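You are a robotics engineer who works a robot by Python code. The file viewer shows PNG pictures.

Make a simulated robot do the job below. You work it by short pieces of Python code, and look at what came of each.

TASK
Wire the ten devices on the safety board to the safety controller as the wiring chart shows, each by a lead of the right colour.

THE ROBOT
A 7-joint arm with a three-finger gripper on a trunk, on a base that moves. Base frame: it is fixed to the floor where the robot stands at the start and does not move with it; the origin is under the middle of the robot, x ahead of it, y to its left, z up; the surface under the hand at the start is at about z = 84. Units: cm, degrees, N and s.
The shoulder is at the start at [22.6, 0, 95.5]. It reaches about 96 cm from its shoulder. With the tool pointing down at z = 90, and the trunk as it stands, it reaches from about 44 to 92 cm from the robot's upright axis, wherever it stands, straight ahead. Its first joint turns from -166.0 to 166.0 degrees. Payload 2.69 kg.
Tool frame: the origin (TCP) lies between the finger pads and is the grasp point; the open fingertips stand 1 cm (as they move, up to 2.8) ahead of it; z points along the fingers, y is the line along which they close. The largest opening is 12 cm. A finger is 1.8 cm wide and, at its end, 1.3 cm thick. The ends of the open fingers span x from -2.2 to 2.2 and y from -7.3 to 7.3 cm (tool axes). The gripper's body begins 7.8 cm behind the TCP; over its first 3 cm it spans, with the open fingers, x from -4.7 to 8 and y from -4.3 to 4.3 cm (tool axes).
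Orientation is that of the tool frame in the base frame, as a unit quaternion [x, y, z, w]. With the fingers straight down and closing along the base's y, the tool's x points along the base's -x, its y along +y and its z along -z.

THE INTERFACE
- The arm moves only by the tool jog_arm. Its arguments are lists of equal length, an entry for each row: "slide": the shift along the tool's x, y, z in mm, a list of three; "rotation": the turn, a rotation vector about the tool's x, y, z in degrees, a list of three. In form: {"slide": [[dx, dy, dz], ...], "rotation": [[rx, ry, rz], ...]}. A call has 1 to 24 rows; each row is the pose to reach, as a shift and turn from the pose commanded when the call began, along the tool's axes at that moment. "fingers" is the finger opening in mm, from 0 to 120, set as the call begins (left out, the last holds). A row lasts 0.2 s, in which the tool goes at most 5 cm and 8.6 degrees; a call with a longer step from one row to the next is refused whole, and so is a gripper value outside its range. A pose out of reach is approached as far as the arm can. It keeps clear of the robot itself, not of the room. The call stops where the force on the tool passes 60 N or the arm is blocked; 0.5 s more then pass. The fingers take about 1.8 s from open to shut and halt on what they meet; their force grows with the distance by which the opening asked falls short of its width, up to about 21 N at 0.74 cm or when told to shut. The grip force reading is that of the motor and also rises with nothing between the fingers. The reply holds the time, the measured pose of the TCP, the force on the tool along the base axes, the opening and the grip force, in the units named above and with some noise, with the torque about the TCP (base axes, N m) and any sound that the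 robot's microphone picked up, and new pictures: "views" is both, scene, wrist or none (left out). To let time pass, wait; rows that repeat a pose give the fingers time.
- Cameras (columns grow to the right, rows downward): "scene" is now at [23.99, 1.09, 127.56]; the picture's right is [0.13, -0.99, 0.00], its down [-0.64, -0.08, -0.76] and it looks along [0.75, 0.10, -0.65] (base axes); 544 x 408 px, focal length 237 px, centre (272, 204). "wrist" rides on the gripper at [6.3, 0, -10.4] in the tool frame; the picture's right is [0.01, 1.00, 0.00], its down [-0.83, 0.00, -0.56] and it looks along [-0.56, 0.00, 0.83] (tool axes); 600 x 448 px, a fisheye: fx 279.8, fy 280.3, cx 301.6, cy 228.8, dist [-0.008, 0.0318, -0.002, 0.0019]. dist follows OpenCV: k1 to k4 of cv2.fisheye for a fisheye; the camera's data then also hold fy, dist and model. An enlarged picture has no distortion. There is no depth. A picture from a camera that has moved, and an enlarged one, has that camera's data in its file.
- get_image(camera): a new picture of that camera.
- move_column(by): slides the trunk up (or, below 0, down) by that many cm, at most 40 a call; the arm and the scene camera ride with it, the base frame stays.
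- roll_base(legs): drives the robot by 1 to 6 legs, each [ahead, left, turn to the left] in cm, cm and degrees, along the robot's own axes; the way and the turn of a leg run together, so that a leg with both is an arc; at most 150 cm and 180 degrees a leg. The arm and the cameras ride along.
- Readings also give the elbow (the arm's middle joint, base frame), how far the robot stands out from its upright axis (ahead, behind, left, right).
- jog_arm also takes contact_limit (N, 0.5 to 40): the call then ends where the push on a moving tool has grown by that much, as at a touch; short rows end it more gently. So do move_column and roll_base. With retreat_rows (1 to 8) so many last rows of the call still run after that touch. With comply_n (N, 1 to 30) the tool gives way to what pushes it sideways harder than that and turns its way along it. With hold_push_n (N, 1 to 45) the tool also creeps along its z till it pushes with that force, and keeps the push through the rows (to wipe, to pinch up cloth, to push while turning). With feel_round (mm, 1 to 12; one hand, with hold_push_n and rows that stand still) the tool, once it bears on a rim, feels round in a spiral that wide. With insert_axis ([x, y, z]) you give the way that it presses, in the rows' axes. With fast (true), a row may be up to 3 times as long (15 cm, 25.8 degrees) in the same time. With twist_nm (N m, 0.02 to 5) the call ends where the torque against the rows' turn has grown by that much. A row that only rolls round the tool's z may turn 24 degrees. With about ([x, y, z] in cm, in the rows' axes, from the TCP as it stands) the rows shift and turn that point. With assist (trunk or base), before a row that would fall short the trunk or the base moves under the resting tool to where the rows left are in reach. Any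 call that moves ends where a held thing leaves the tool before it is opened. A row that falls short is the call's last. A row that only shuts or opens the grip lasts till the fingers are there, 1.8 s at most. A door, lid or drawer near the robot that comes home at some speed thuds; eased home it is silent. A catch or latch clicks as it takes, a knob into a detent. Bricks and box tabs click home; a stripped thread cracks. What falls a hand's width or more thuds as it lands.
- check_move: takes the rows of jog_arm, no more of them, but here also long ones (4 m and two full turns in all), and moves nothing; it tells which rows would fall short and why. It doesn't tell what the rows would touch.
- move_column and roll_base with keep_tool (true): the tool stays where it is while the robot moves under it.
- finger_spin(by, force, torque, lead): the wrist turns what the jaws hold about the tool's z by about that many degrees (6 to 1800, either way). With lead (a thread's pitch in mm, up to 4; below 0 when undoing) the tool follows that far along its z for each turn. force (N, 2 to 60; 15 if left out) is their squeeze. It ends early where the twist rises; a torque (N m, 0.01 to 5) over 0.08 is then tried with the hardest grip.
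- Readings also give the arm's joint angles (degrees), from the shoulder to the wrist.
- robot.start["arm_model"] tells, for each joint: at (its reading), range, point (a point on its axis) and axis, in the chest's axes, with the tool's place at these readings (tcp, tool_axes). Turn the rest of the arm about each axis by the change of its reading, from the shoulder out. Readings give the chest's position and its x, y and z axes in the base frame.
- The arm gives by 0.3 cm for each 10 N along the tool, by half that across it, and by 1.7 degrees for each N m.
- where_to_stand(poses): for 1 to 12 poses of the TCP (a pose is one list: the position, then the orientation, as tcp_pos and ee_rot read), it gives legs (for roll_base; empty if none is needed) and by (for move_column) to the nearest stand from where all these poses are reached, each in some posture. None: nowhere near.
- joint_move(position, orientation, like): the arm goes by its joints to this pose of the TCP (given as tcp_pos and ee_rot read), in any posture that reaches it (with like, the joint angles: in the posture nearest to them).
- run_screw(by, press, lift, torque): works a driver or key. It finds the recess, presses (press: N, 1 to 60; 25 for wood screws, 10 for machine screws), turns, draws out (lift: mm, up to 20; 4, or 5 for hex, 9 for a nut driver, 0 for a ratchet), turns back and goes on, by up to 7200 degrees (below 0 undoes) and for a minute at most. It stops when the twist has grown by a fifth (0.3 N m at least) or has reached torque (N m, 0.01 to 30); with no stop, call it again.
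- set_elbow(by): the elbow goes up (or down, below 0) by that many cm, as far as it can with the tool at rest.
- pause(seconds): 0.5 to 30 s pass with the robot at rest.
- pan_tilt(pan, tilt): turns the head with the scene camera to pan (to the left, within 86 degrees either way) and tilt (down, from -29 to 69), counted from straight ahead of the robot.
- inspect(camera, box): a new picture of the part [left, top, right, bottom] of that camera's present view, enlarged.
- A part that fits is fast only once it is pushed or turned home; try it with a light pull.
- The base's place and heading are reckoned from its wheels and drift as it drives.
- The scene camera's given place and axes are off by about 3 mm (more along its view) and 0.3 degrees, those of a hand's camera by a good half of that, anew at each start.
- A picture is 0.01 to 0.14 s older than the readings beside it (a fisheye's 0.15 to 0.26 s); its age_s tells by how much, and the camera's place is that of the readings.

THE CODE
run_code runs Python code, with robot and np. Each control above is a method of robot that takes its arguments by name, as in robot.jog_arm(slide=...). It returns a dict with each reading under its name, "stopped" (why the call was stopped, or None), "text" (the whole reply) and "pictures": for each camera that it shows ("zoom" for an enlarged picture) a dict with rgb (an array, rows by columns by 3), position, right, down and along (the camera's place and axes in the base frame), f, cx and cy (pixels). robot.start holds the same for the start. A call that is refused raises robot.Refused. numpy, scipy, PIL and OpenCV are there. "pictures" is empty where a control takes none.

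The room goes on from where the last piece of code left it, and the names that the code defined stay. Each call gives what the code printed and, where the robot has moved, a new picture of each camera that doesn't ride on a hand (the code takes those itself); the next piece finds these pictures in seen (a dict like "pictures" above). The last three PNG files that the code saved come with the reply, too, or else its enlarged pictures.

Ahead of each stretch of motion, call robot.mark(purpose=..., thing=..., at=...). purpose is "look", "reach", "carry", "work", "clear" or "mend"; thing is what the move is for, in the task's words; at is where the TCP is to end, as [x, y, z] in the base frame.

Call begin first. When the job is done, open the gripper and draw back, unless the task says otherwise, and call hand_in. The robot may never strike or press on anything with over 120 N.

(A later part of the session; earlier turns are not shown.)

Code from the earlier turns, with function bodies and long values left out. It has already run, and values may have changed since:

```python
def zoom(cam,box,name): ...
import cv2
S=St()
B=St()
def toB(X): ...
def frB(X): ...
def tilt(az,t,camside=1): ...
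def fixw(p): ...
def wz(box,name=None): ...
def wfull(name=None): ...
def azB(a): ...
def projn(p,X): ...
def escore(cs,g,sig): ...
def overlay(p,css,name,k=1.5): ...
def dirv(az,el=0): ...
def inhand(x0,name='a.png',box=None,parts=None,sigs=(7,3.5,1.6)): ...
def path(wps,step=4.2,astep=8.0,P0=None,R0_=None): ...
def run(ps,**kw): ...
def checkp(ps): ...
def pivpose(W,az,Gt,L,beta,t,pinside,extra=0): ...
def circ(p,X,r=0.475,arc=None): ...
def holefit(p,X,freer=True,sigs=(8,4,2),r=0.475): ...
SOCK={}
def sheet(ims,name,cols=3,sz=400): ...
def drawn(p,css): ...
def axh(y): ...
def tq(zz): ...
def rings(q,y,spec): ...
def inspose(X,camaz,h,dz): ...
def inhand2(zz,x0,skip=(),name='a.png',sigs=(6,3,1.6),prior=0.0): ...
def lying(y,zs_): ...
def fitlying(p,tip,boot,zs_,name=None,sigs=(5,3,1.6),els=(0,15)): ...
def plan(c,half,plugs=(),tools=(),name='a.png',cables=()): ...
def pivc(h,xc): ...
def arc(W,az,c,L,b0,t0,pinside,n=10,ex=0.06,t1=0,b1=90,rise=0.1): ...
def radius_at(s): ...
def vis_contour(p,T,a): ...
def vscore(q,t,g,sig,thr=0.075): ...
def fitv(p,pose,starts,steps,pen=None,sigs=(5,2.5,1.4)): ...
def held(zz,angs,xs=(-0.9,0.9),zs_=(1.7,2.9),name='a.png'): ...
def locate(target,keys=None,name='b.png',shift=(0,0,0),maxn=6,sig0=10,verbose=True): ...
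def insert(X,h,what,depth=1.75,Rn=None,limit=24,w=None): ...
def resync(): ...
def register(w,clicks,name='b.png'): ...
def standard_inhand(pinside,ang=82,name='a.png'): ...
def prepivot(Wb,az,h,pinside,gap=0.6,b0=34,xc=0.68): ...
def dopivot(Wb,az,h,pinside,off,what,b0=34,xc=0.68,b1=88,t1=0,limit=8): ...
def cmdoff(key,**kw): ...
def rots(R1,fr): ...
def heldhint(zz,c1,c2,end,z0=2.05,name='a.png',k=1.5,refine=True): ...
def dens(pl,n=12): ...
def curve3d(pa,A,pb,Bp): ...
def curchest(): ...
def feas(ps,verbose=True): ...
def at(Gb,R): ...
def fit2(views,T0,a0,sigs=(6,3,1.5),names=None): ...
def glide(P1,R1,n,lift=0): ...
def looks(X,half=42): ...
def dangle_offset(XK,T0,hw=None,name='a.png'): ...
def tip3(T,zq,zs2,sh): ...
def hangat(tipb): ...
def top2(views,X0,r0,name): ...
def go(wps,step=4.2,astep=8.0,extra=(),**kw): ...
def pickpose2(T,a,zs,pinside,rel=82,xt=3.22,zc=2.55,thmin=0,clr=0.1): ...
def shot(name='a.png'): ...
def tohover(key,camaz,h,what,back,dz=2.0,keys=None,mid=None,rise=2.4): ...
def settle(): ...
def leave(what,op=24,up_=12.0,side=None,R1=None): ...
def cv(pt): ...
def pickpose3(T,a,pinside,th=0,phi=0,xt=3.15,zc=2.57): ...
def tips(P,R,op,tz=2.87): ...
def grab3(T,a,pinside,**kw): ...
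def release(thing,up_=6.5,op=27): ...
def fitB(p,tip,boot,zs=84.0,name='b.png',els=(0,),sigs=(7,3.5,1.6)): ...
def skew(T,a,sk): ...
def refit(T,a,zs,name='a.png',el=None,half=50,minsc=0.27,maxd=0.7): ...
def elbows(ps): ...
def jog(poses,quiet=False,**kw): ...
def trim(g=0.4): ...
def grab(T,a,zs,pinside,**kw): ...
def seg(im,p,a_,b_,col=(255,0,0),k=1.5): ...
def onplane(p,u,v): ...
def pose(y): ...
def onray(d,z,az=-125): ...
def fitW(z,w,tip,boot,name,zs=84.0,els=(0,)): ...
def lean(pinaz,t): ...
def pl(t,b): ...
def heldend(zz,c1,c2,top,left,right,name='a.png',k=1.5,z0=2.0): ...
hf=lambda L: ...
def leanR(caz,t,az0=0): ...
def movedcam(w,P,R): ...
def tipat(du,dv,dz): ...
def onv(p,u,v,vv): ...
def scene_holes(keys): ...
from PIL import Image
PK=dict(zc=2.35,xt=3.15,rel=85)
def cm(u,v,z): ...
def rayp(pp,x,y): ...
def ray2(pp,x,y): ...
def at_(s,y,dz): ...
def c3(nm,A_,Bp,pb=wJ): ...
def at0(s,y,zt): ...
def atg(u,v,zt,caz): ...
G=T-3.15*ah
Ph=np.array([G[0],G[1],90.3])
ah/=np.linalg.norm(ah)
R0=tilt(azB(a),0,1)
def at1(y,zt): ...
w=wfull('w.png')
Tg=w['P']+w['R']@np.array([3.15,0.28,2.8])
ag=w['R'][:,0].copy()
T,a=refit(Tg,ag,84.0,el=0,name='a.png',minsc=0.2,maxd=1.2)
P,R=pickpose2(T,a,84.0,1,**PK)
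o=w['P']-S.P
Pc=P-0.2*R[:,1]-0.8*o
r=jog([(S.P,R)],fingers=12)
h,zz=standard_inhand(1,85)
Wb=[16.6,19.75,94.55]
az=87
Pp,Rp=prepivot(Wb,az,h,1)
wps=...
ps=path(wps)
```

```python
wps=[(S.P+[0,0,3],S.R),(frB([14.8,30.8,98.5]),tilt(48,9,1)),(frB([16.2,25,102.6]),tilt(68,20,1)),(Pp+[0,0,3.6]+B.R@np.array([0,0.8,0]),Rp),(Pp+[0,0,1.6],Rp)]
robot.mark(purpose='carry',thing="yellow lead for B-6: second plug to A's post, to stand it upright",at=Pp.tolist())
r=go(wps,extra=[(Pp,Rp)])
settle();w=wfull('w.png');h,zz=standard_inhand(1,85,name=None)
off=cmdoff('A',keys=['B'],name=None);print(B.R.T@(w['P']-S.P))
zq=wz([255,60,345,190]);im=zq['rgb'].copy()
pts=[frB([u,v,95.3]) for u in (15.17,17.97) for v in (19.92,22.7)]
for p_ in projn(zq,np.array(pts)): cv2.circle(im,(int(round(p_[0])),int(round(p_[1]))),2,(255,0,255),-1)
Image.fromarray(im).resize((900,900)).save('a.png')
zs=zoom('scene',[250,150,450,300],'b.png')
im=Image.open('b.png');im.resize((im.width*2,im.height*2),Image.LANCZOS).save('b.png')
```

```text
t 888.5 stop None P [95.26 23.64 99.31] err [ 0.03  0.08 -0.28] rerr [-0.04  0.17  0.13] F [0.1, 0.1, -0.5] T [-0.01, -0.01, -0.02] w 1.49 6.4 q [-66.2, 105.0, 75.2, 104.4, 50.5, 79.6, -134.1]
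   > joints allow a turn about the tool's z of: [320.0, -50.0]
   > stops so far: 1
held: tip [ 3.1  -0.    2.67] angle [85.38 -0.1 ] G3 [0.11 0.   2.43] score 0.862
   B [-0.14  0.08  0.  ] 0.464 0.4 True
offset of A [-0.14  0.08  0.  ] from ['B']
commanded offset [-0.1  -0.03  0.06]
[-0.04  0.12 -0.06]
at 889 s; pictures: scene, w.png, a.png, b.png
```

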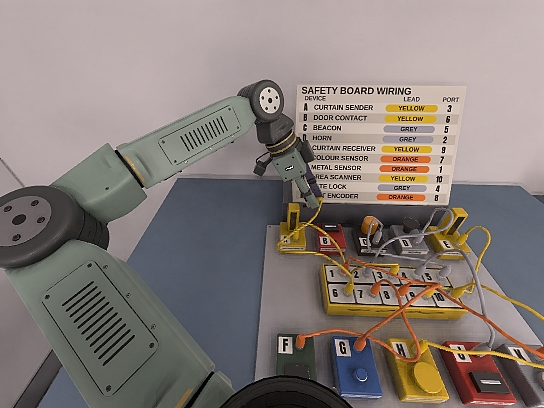

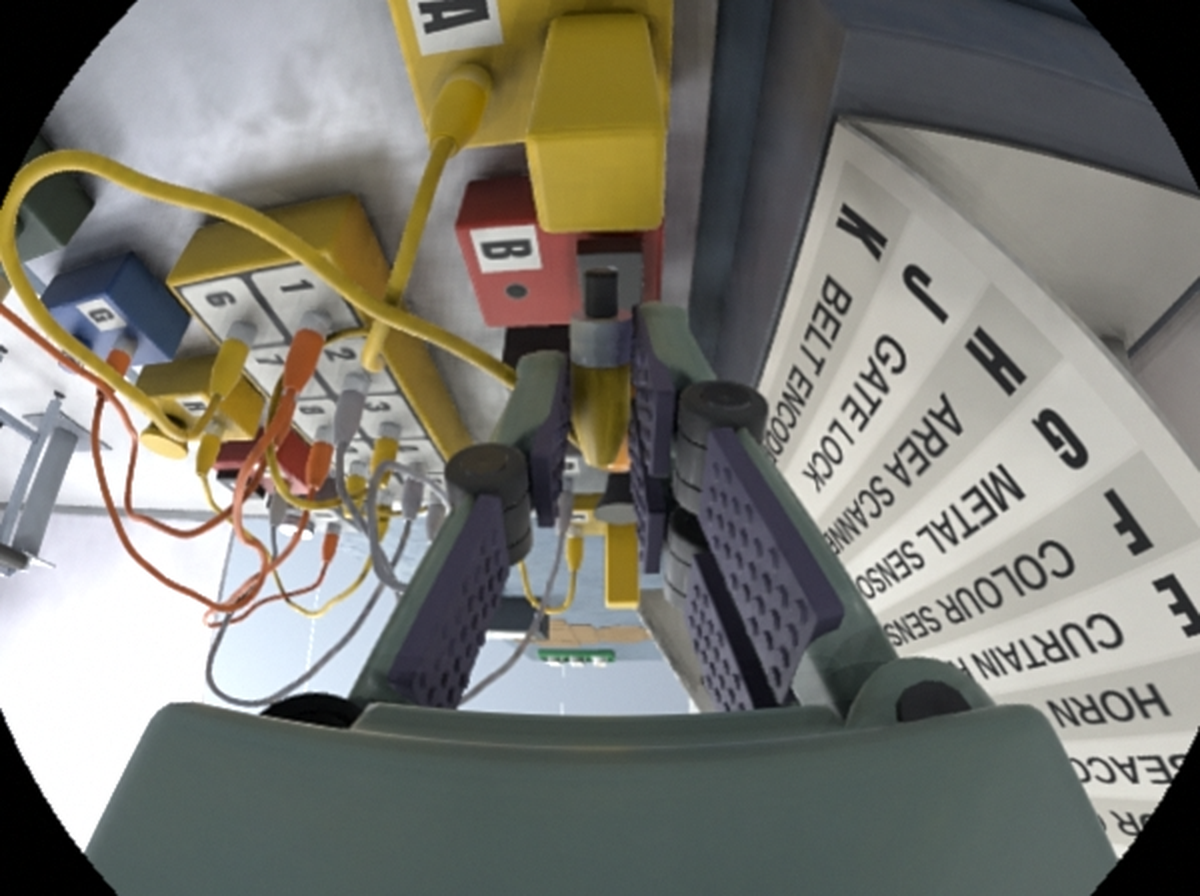

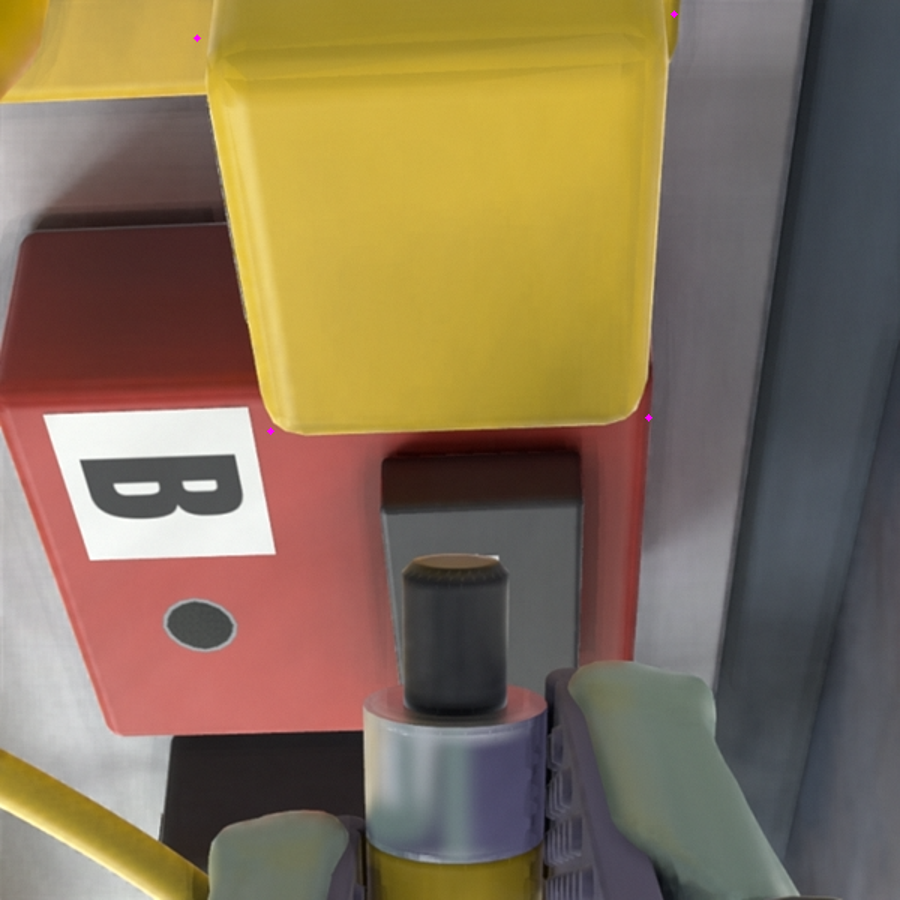

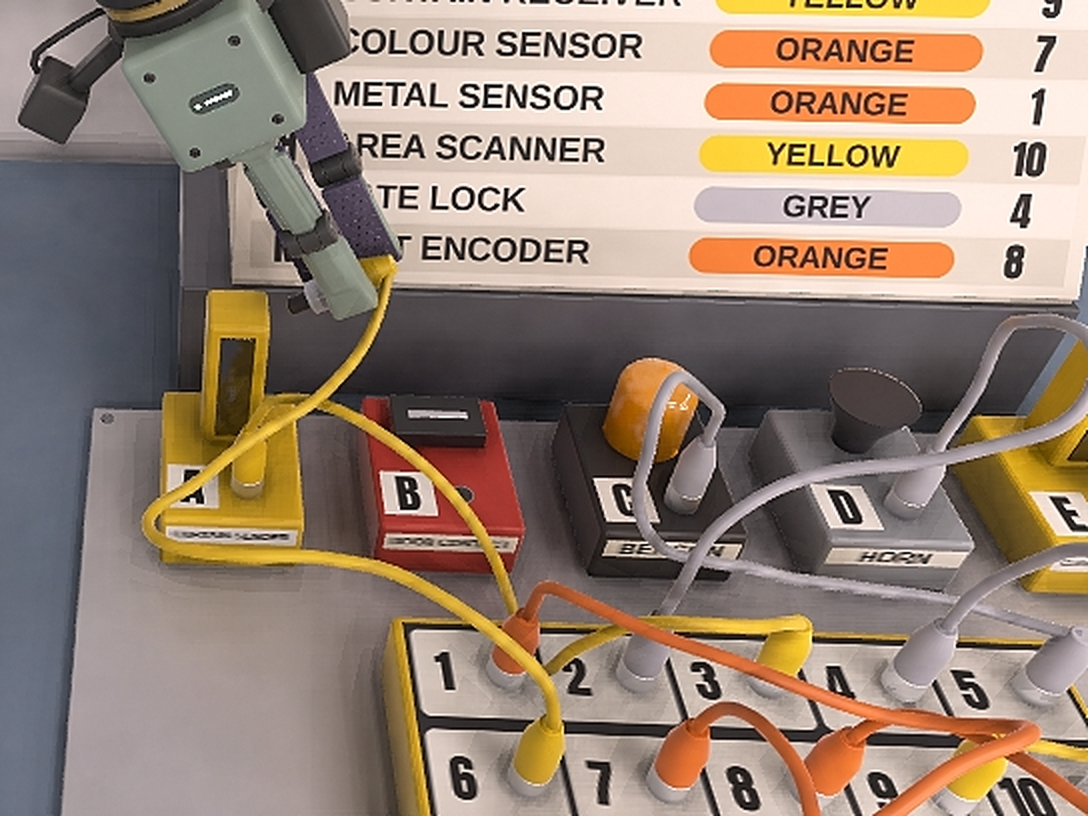

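```python
r=dopivot([16.65,19.78,94.6],az,h,1,np.zeros(3),'yellow lead for B-6: second plug',b1=84)
settle();zz=shot('a.png');w=wfull('w.png');zs=zoom('scene',[250,150,450,300],'b.png')
im=Image.open('b.png');im.resize((im.width*2,im.height*2),Image.LANCZOS).save('b.png')
```

```text
t 892.1 stop None P [95.19 24.61 99.35] err [-0.33  0.02 -0.2 ] rerr [-0.18 -0.14 -0.14] F [0.0, -1.5, 0.1] T [-0.07, 0.02, 0.0] w 1.49 5.2 q [-55.7, 114.9, 77.8, 103.5, 63.0, 94.9, -143.7]
   > joints allow a turn about the tool's z of: [320.0, -30.0]
   > stops so far: 1
at 893 s; pictures: scene, a.png, w.png, b.png
```

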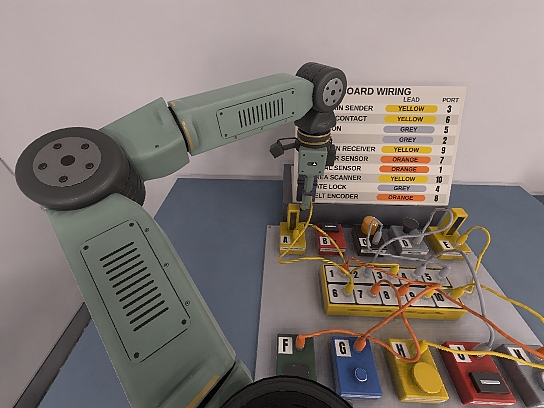

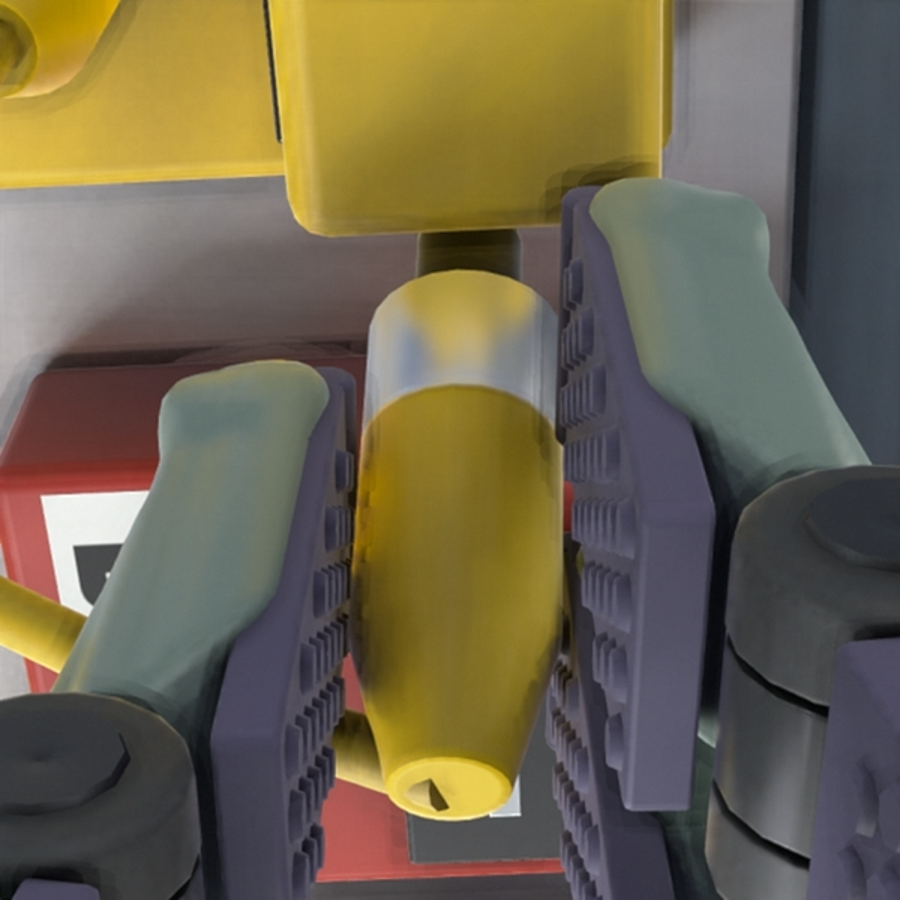

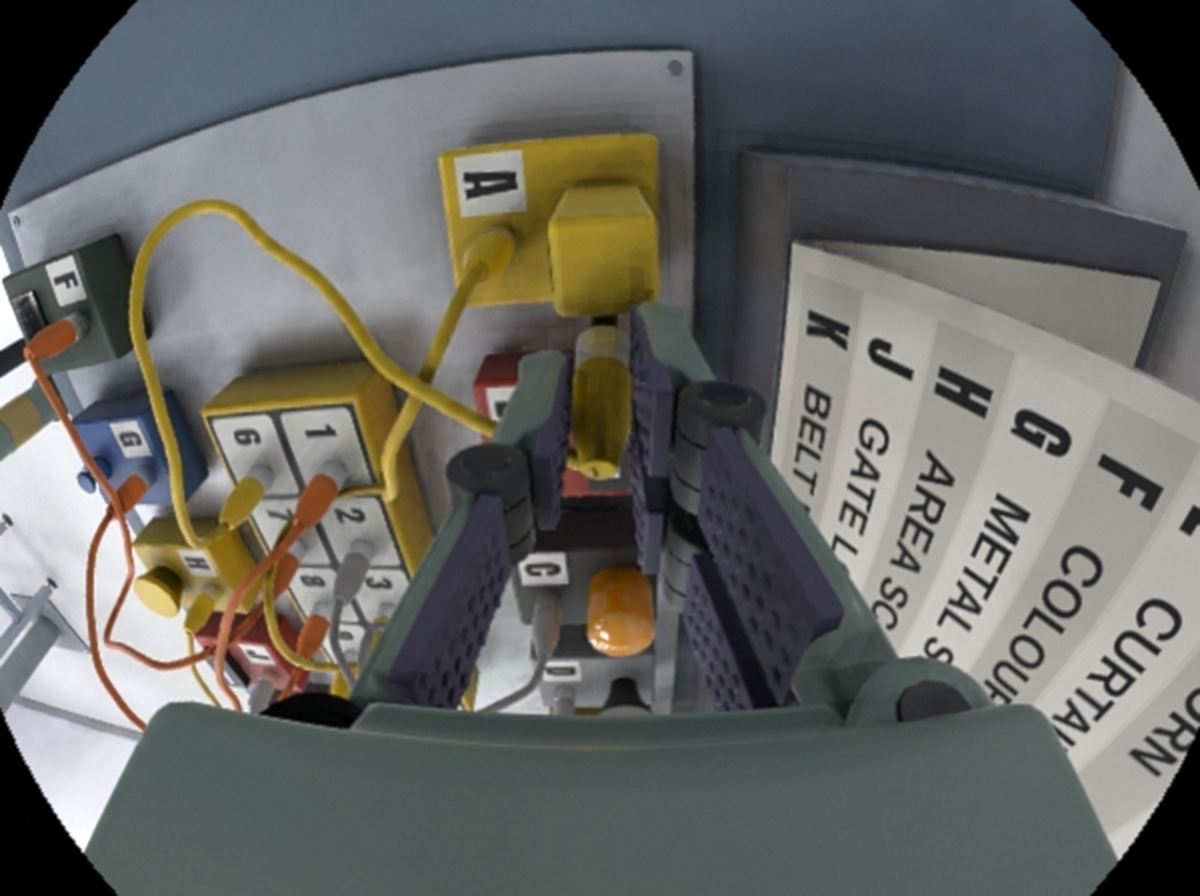

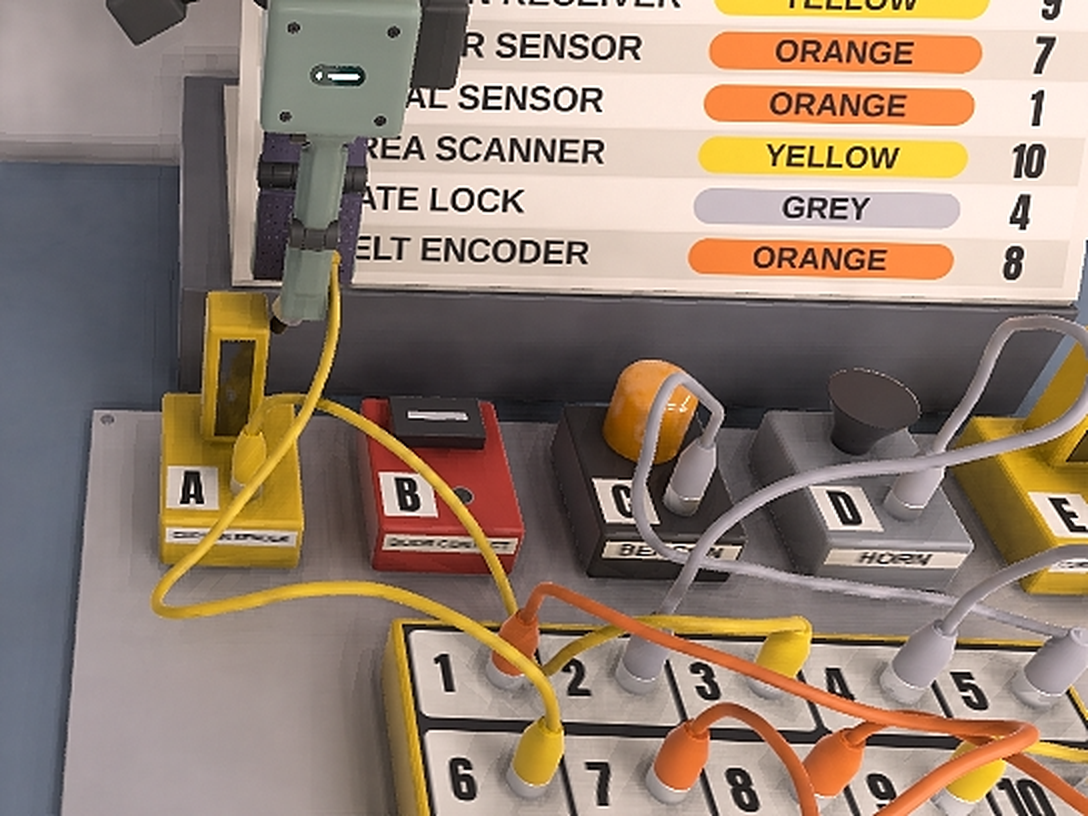

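```python
h=heldhint(zz,270,384,757,z0=1.9)
zp=zoom('scene',[288,186,328,216],'b.png')
T_=w['P']+w['R']@h[:3];a_=w['R']@axh(h)
Image.fromarray(zp['rgb']).resize((1088,816),Image.LANCZOS).save('b.png');print(toB(T_),toB(w['P']))
zq=wz([255,190,335,270],'w.png')
```

```text
hint fit [-0.01  0.02  1.95 22.23  0.  ] [ 0.66 -0.98  0.34  0.44]
held: tip [1.1  0.09 4.89] angle [23.54  1.01] G3 [-0.1   0.04  2.14]
[16.61 19.6  94.52] [16.44 18.52 99.42]
at 893 s; pictures: a.png, b.png, w.png
```

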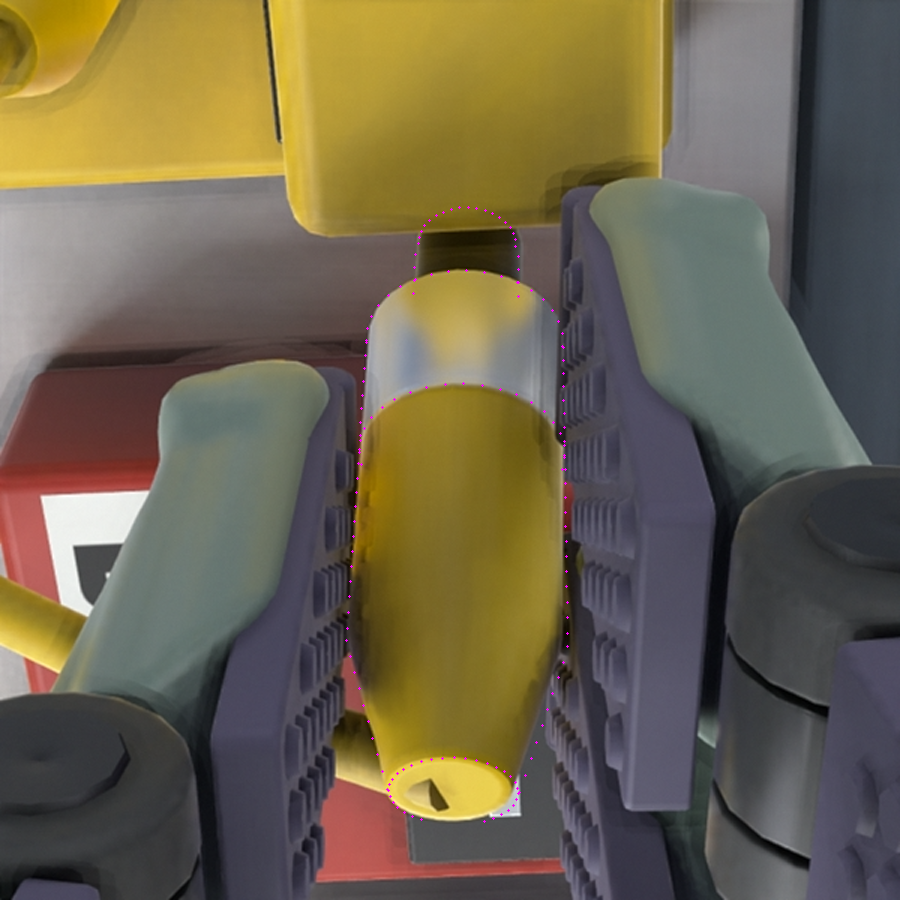

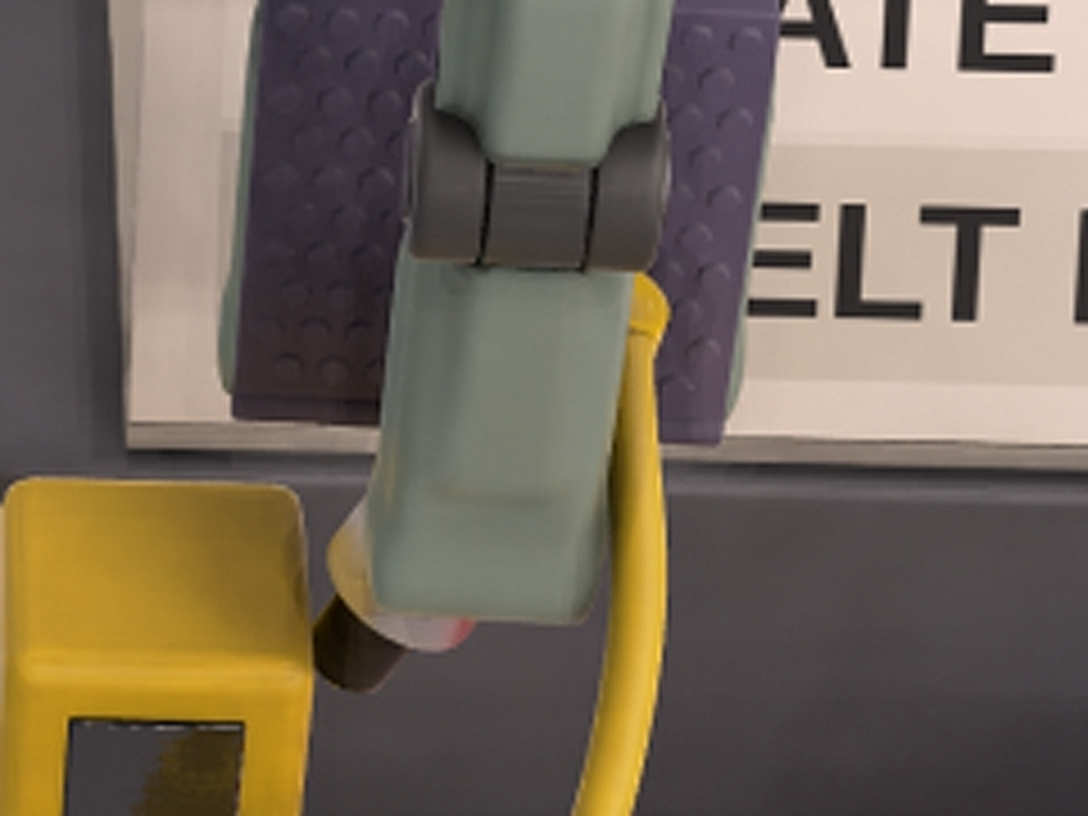

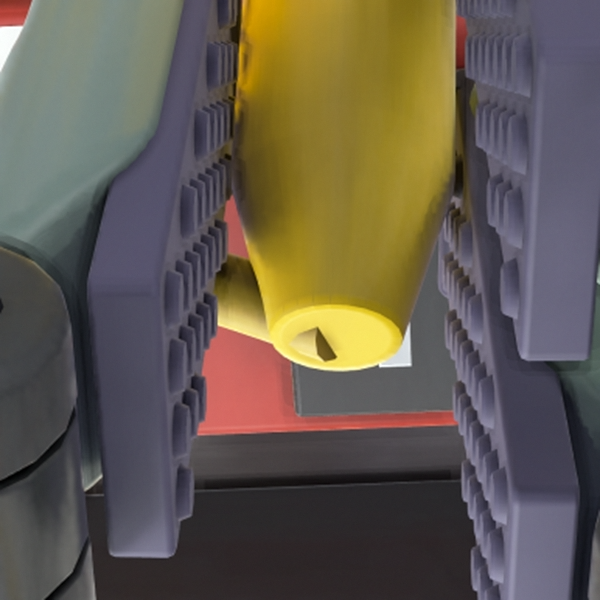

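```python
f=B.R@dirv(az);P0=S.P.copy()
robot.mark(purpose='work',thing='yellow lead for B-6: second plug: stand it upright in the grip',at=(P0+1.15*f+[0,0,0.35]).tolist())
r=jog([(P0+t*1.15*f+[0,0,0.35*min(1,1.3*t)],S.R) for t in (0.25,0.5,0.75,1.0)],contact_limit=8)
settle();zz=shot('a.png');w=wfull('w.png');zp=zoom('scene',[286,186,326,216],'b.png')
```

```text
t 893.9 stop None P [95.6  25.68 99.8 ] err [-0.19 -0.03 -0.1 ] rerr [-0.41 -0.03 -0.3 ] F [-0.1, -2.3, 0.2] T [-0.1, -0.02, -0.03] w 1.49 6.0 q [-57.3, 114.8, 77.2, 103.3, 62.8, 95.3, -142.3]
   > joints allow a turn about the tool's z of: [320.0, -30.0]
   > stops so far: 1
at 894 s; pictures: scene, a.png, w.png, b.png
```

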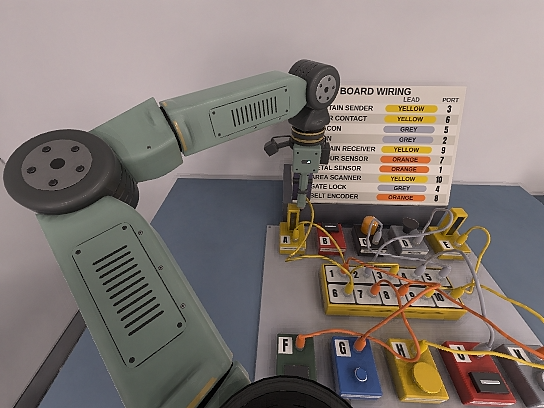

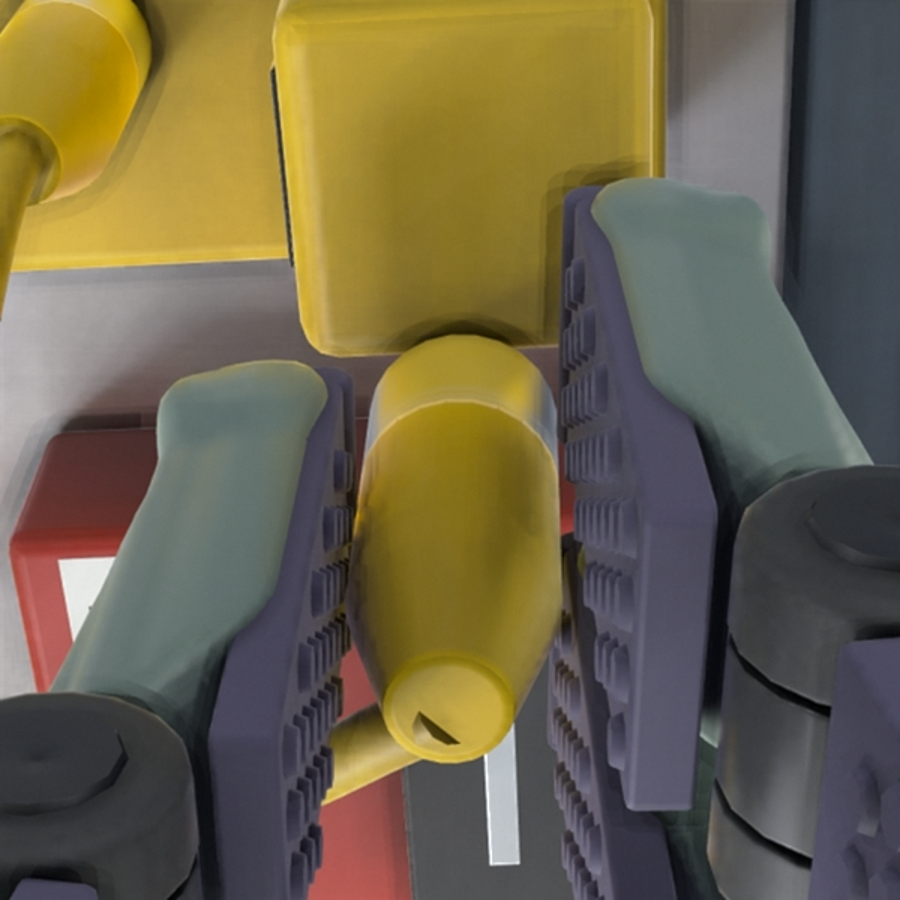

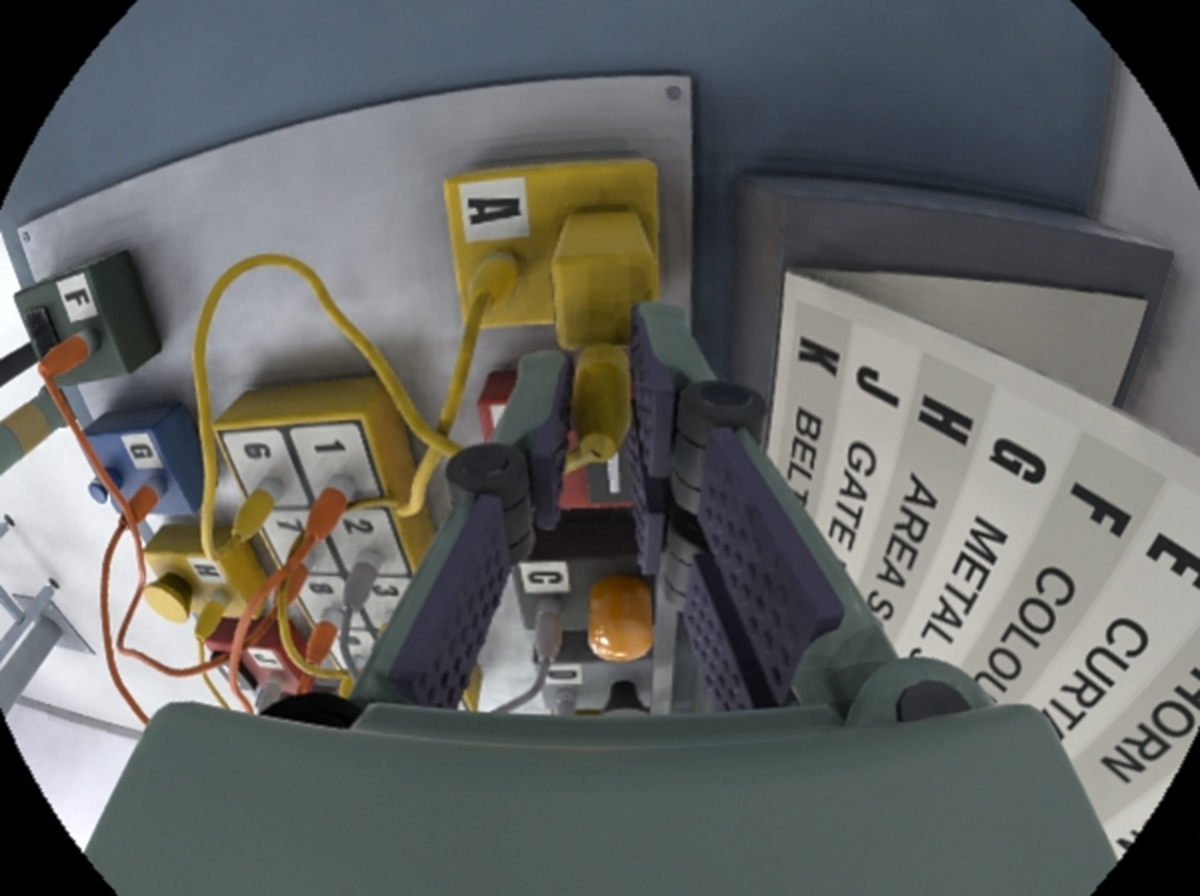

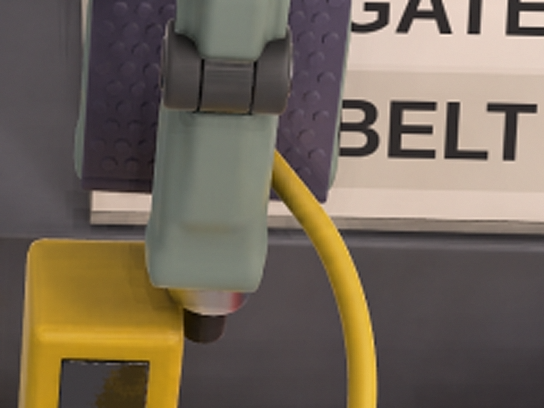

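```python
h=heldhint(zz,335,400,655,z0=1.85,name=None)
back=-(B.R@dirv(az));camaz=87
X=frB(SOCK['B']);P1,R1=inspose(X,camaz,h,2.0);print(toB(P1))
wps=[(S.P+1.5*back+[0,0,0.8],S.R),(frB([14.2,12.6,99.8]),R1),(P1+B.R@np.array([0,0.1,2.2]),R1),(P1+B.R@np.array([0,0.1,0.1]),R1)]
robot.mark(purpose='carry',thing='yellow lead for B-6: second plug to B',at=P1.tolist())
jog([(S.P+0.15*back,S.R)],fingers=0,quiet=True)
r=go(wps,step=3,extra=[inspose(X,camaz,h,-2)])
settle();zz=shot('a.png');X=locate('B',keys=['B'],name=None);w=wfull('w.png');zs=zoom('scene',[270,180,410,285],'b.png')
im=Image.open('b.png');im.resize((im.width*2,im.height*2),Image.LANCZOS).save('b.png')
```

```text
hint fit [-0.01  0.02  1.88  0.94  0.  ] [ 0.79 -1.06  0.28  0.24]
held: tip [-0.02  0.07  5.09] angle [2.39 0.72] G3 [-0.14  0.03  2.09]
[12.41 10.68 95.08]
t 896.7 stop None P [89.84 17.71 95.17] err [-0.19 -0.02 -0.01] rerr [ 0.02 -0.02  0.19] F [0.1, 0.5, 0.2] T [0.02, -0.03, -0.03] w 1.49 18.5 q [-48.6, 110.6, 78.4, 111.3, 65.1, 90.8, -157.8]
   > joints allow a turn about the tool's z of: [330.0, -20.0]
   > stops so far: 1
   B [-0.09  0.02  0.  ] 0.466 0.44 True
offset of B [-0.09  0.02 -0.  ] from ['B']
at 897 s; pictures: scene, a.png, w.png, b.png
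```

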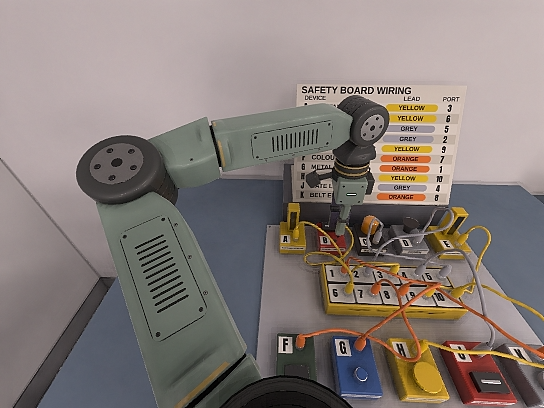

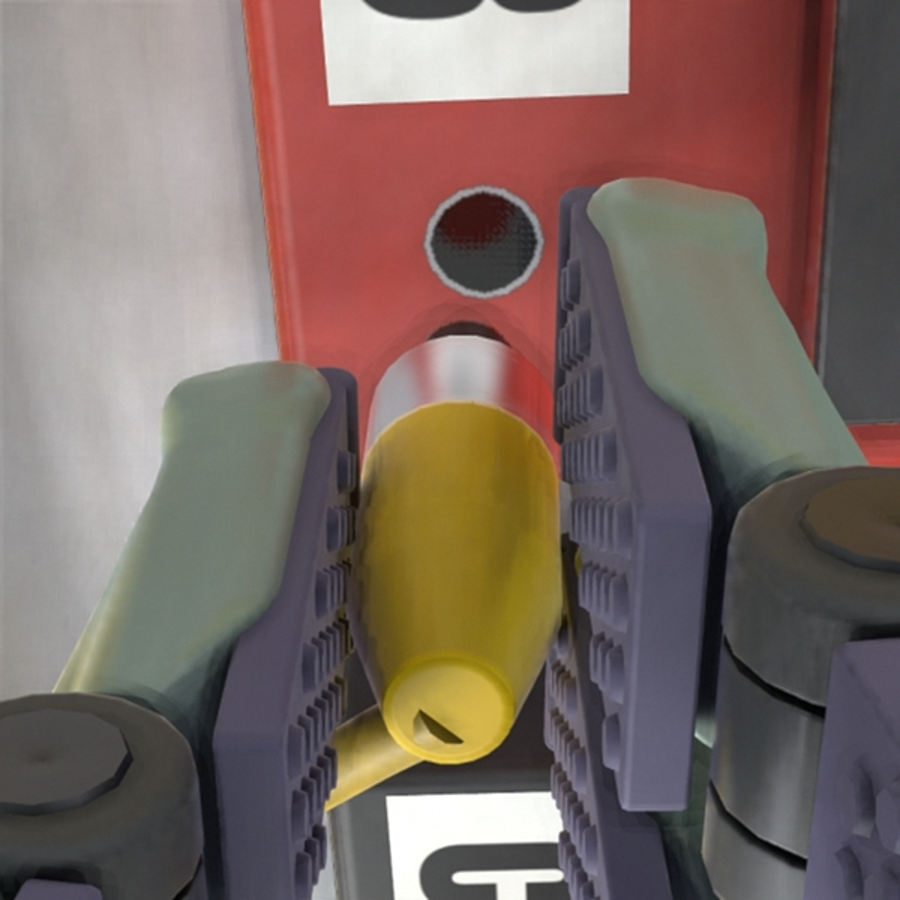

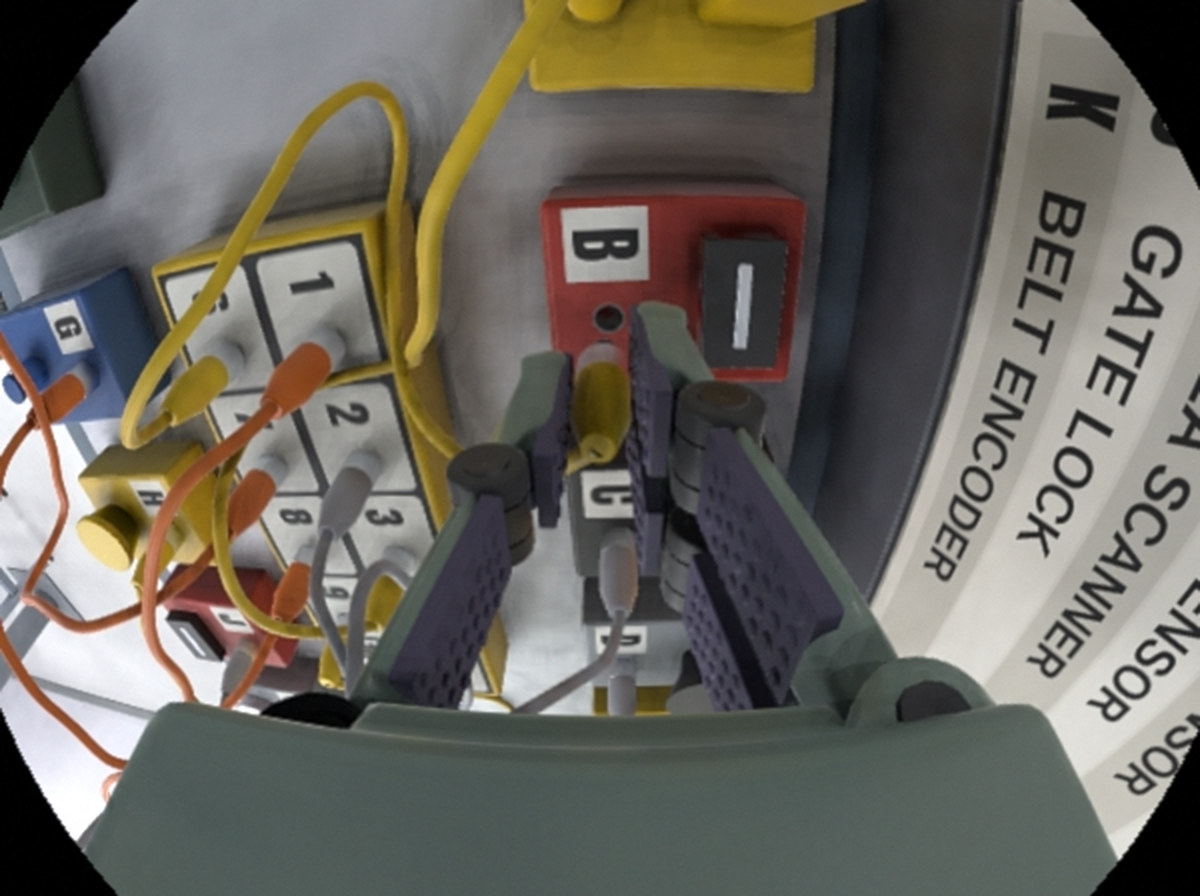

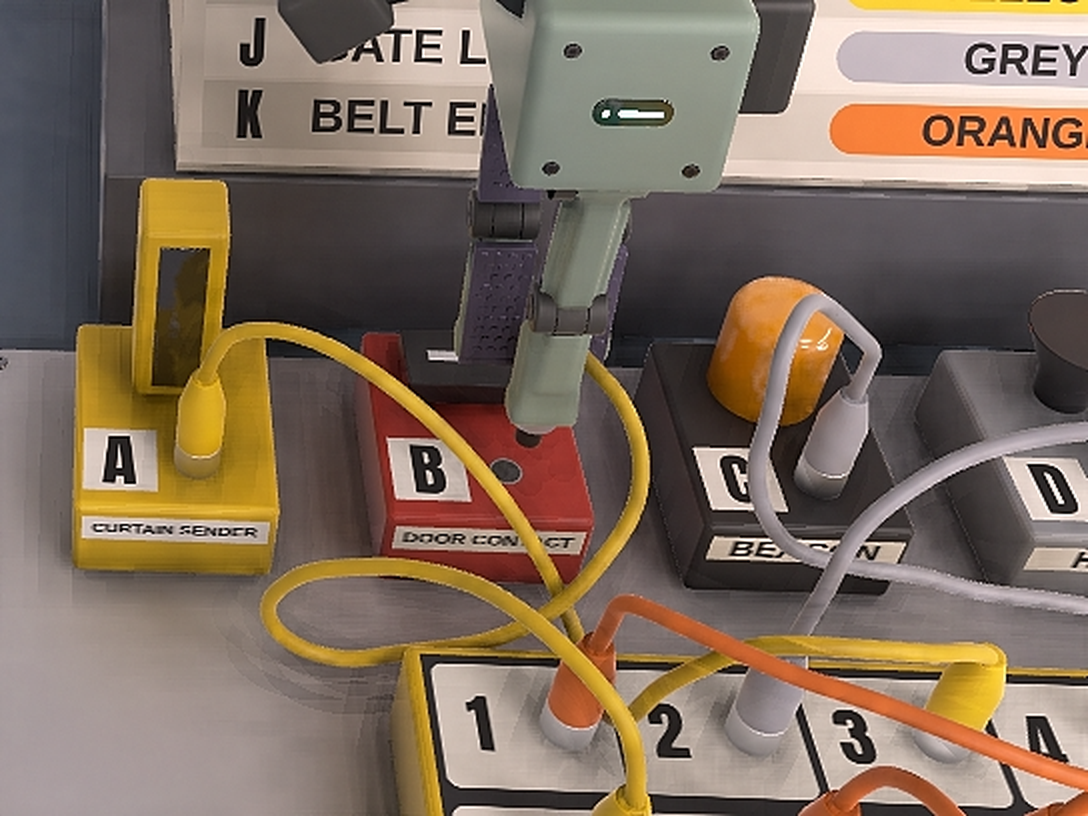

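```python
h1=heldhint(zz,335,402,656,z0=1.95,name=None)
h=np.array([0.0,0.07,4.98,1.7,0.8]);h=0.5*(h+h1)
r,snap=insert(X,h,'yellow lead: second plug into B',Rn=inspose(X,camaz,h,0)[1],depth=2.05,limit=27)
settle();zz=shot('a.png');w=wfull('w.png');zs=zoom('scene',[270,180,410,285],'b.png')
im=Image.open('b.png');im.resize((im.width*2,im.height*2),Image.LANCZOS).save('b.png')
```

```text
hint fit [-0.07  0.02  1.99  1.33  0.  ] [ 1.21 -1.64  0.44  0.37]
held: tip [-0.1   0.08  5.28] angle [1.81 1.33] G3 [-0.19  0.01  2.28]
hole minus tip [ 0.16  0.2  -2.11]
t 899.6 stop None P [90.06 17.83 91.7 ] err [-0.18 -0.01  0.68] rerr [-0.41  0.    0.03] F [-1.5, 0.2, 19.9] T [-0.12, 0.06, 0.06] w 1.38 18.2 q [-48.4, 108.7, 82.2, 113.0, 68.1, 88.0, -158.1]
   > joints allow a turn about the tool's z of: [330.0, -20.0]
   > heard: snap
   > stops so far: 1
depth 1.37 SNAP
at 900 s; pictures: scene, a.png, w.png, b.png
```

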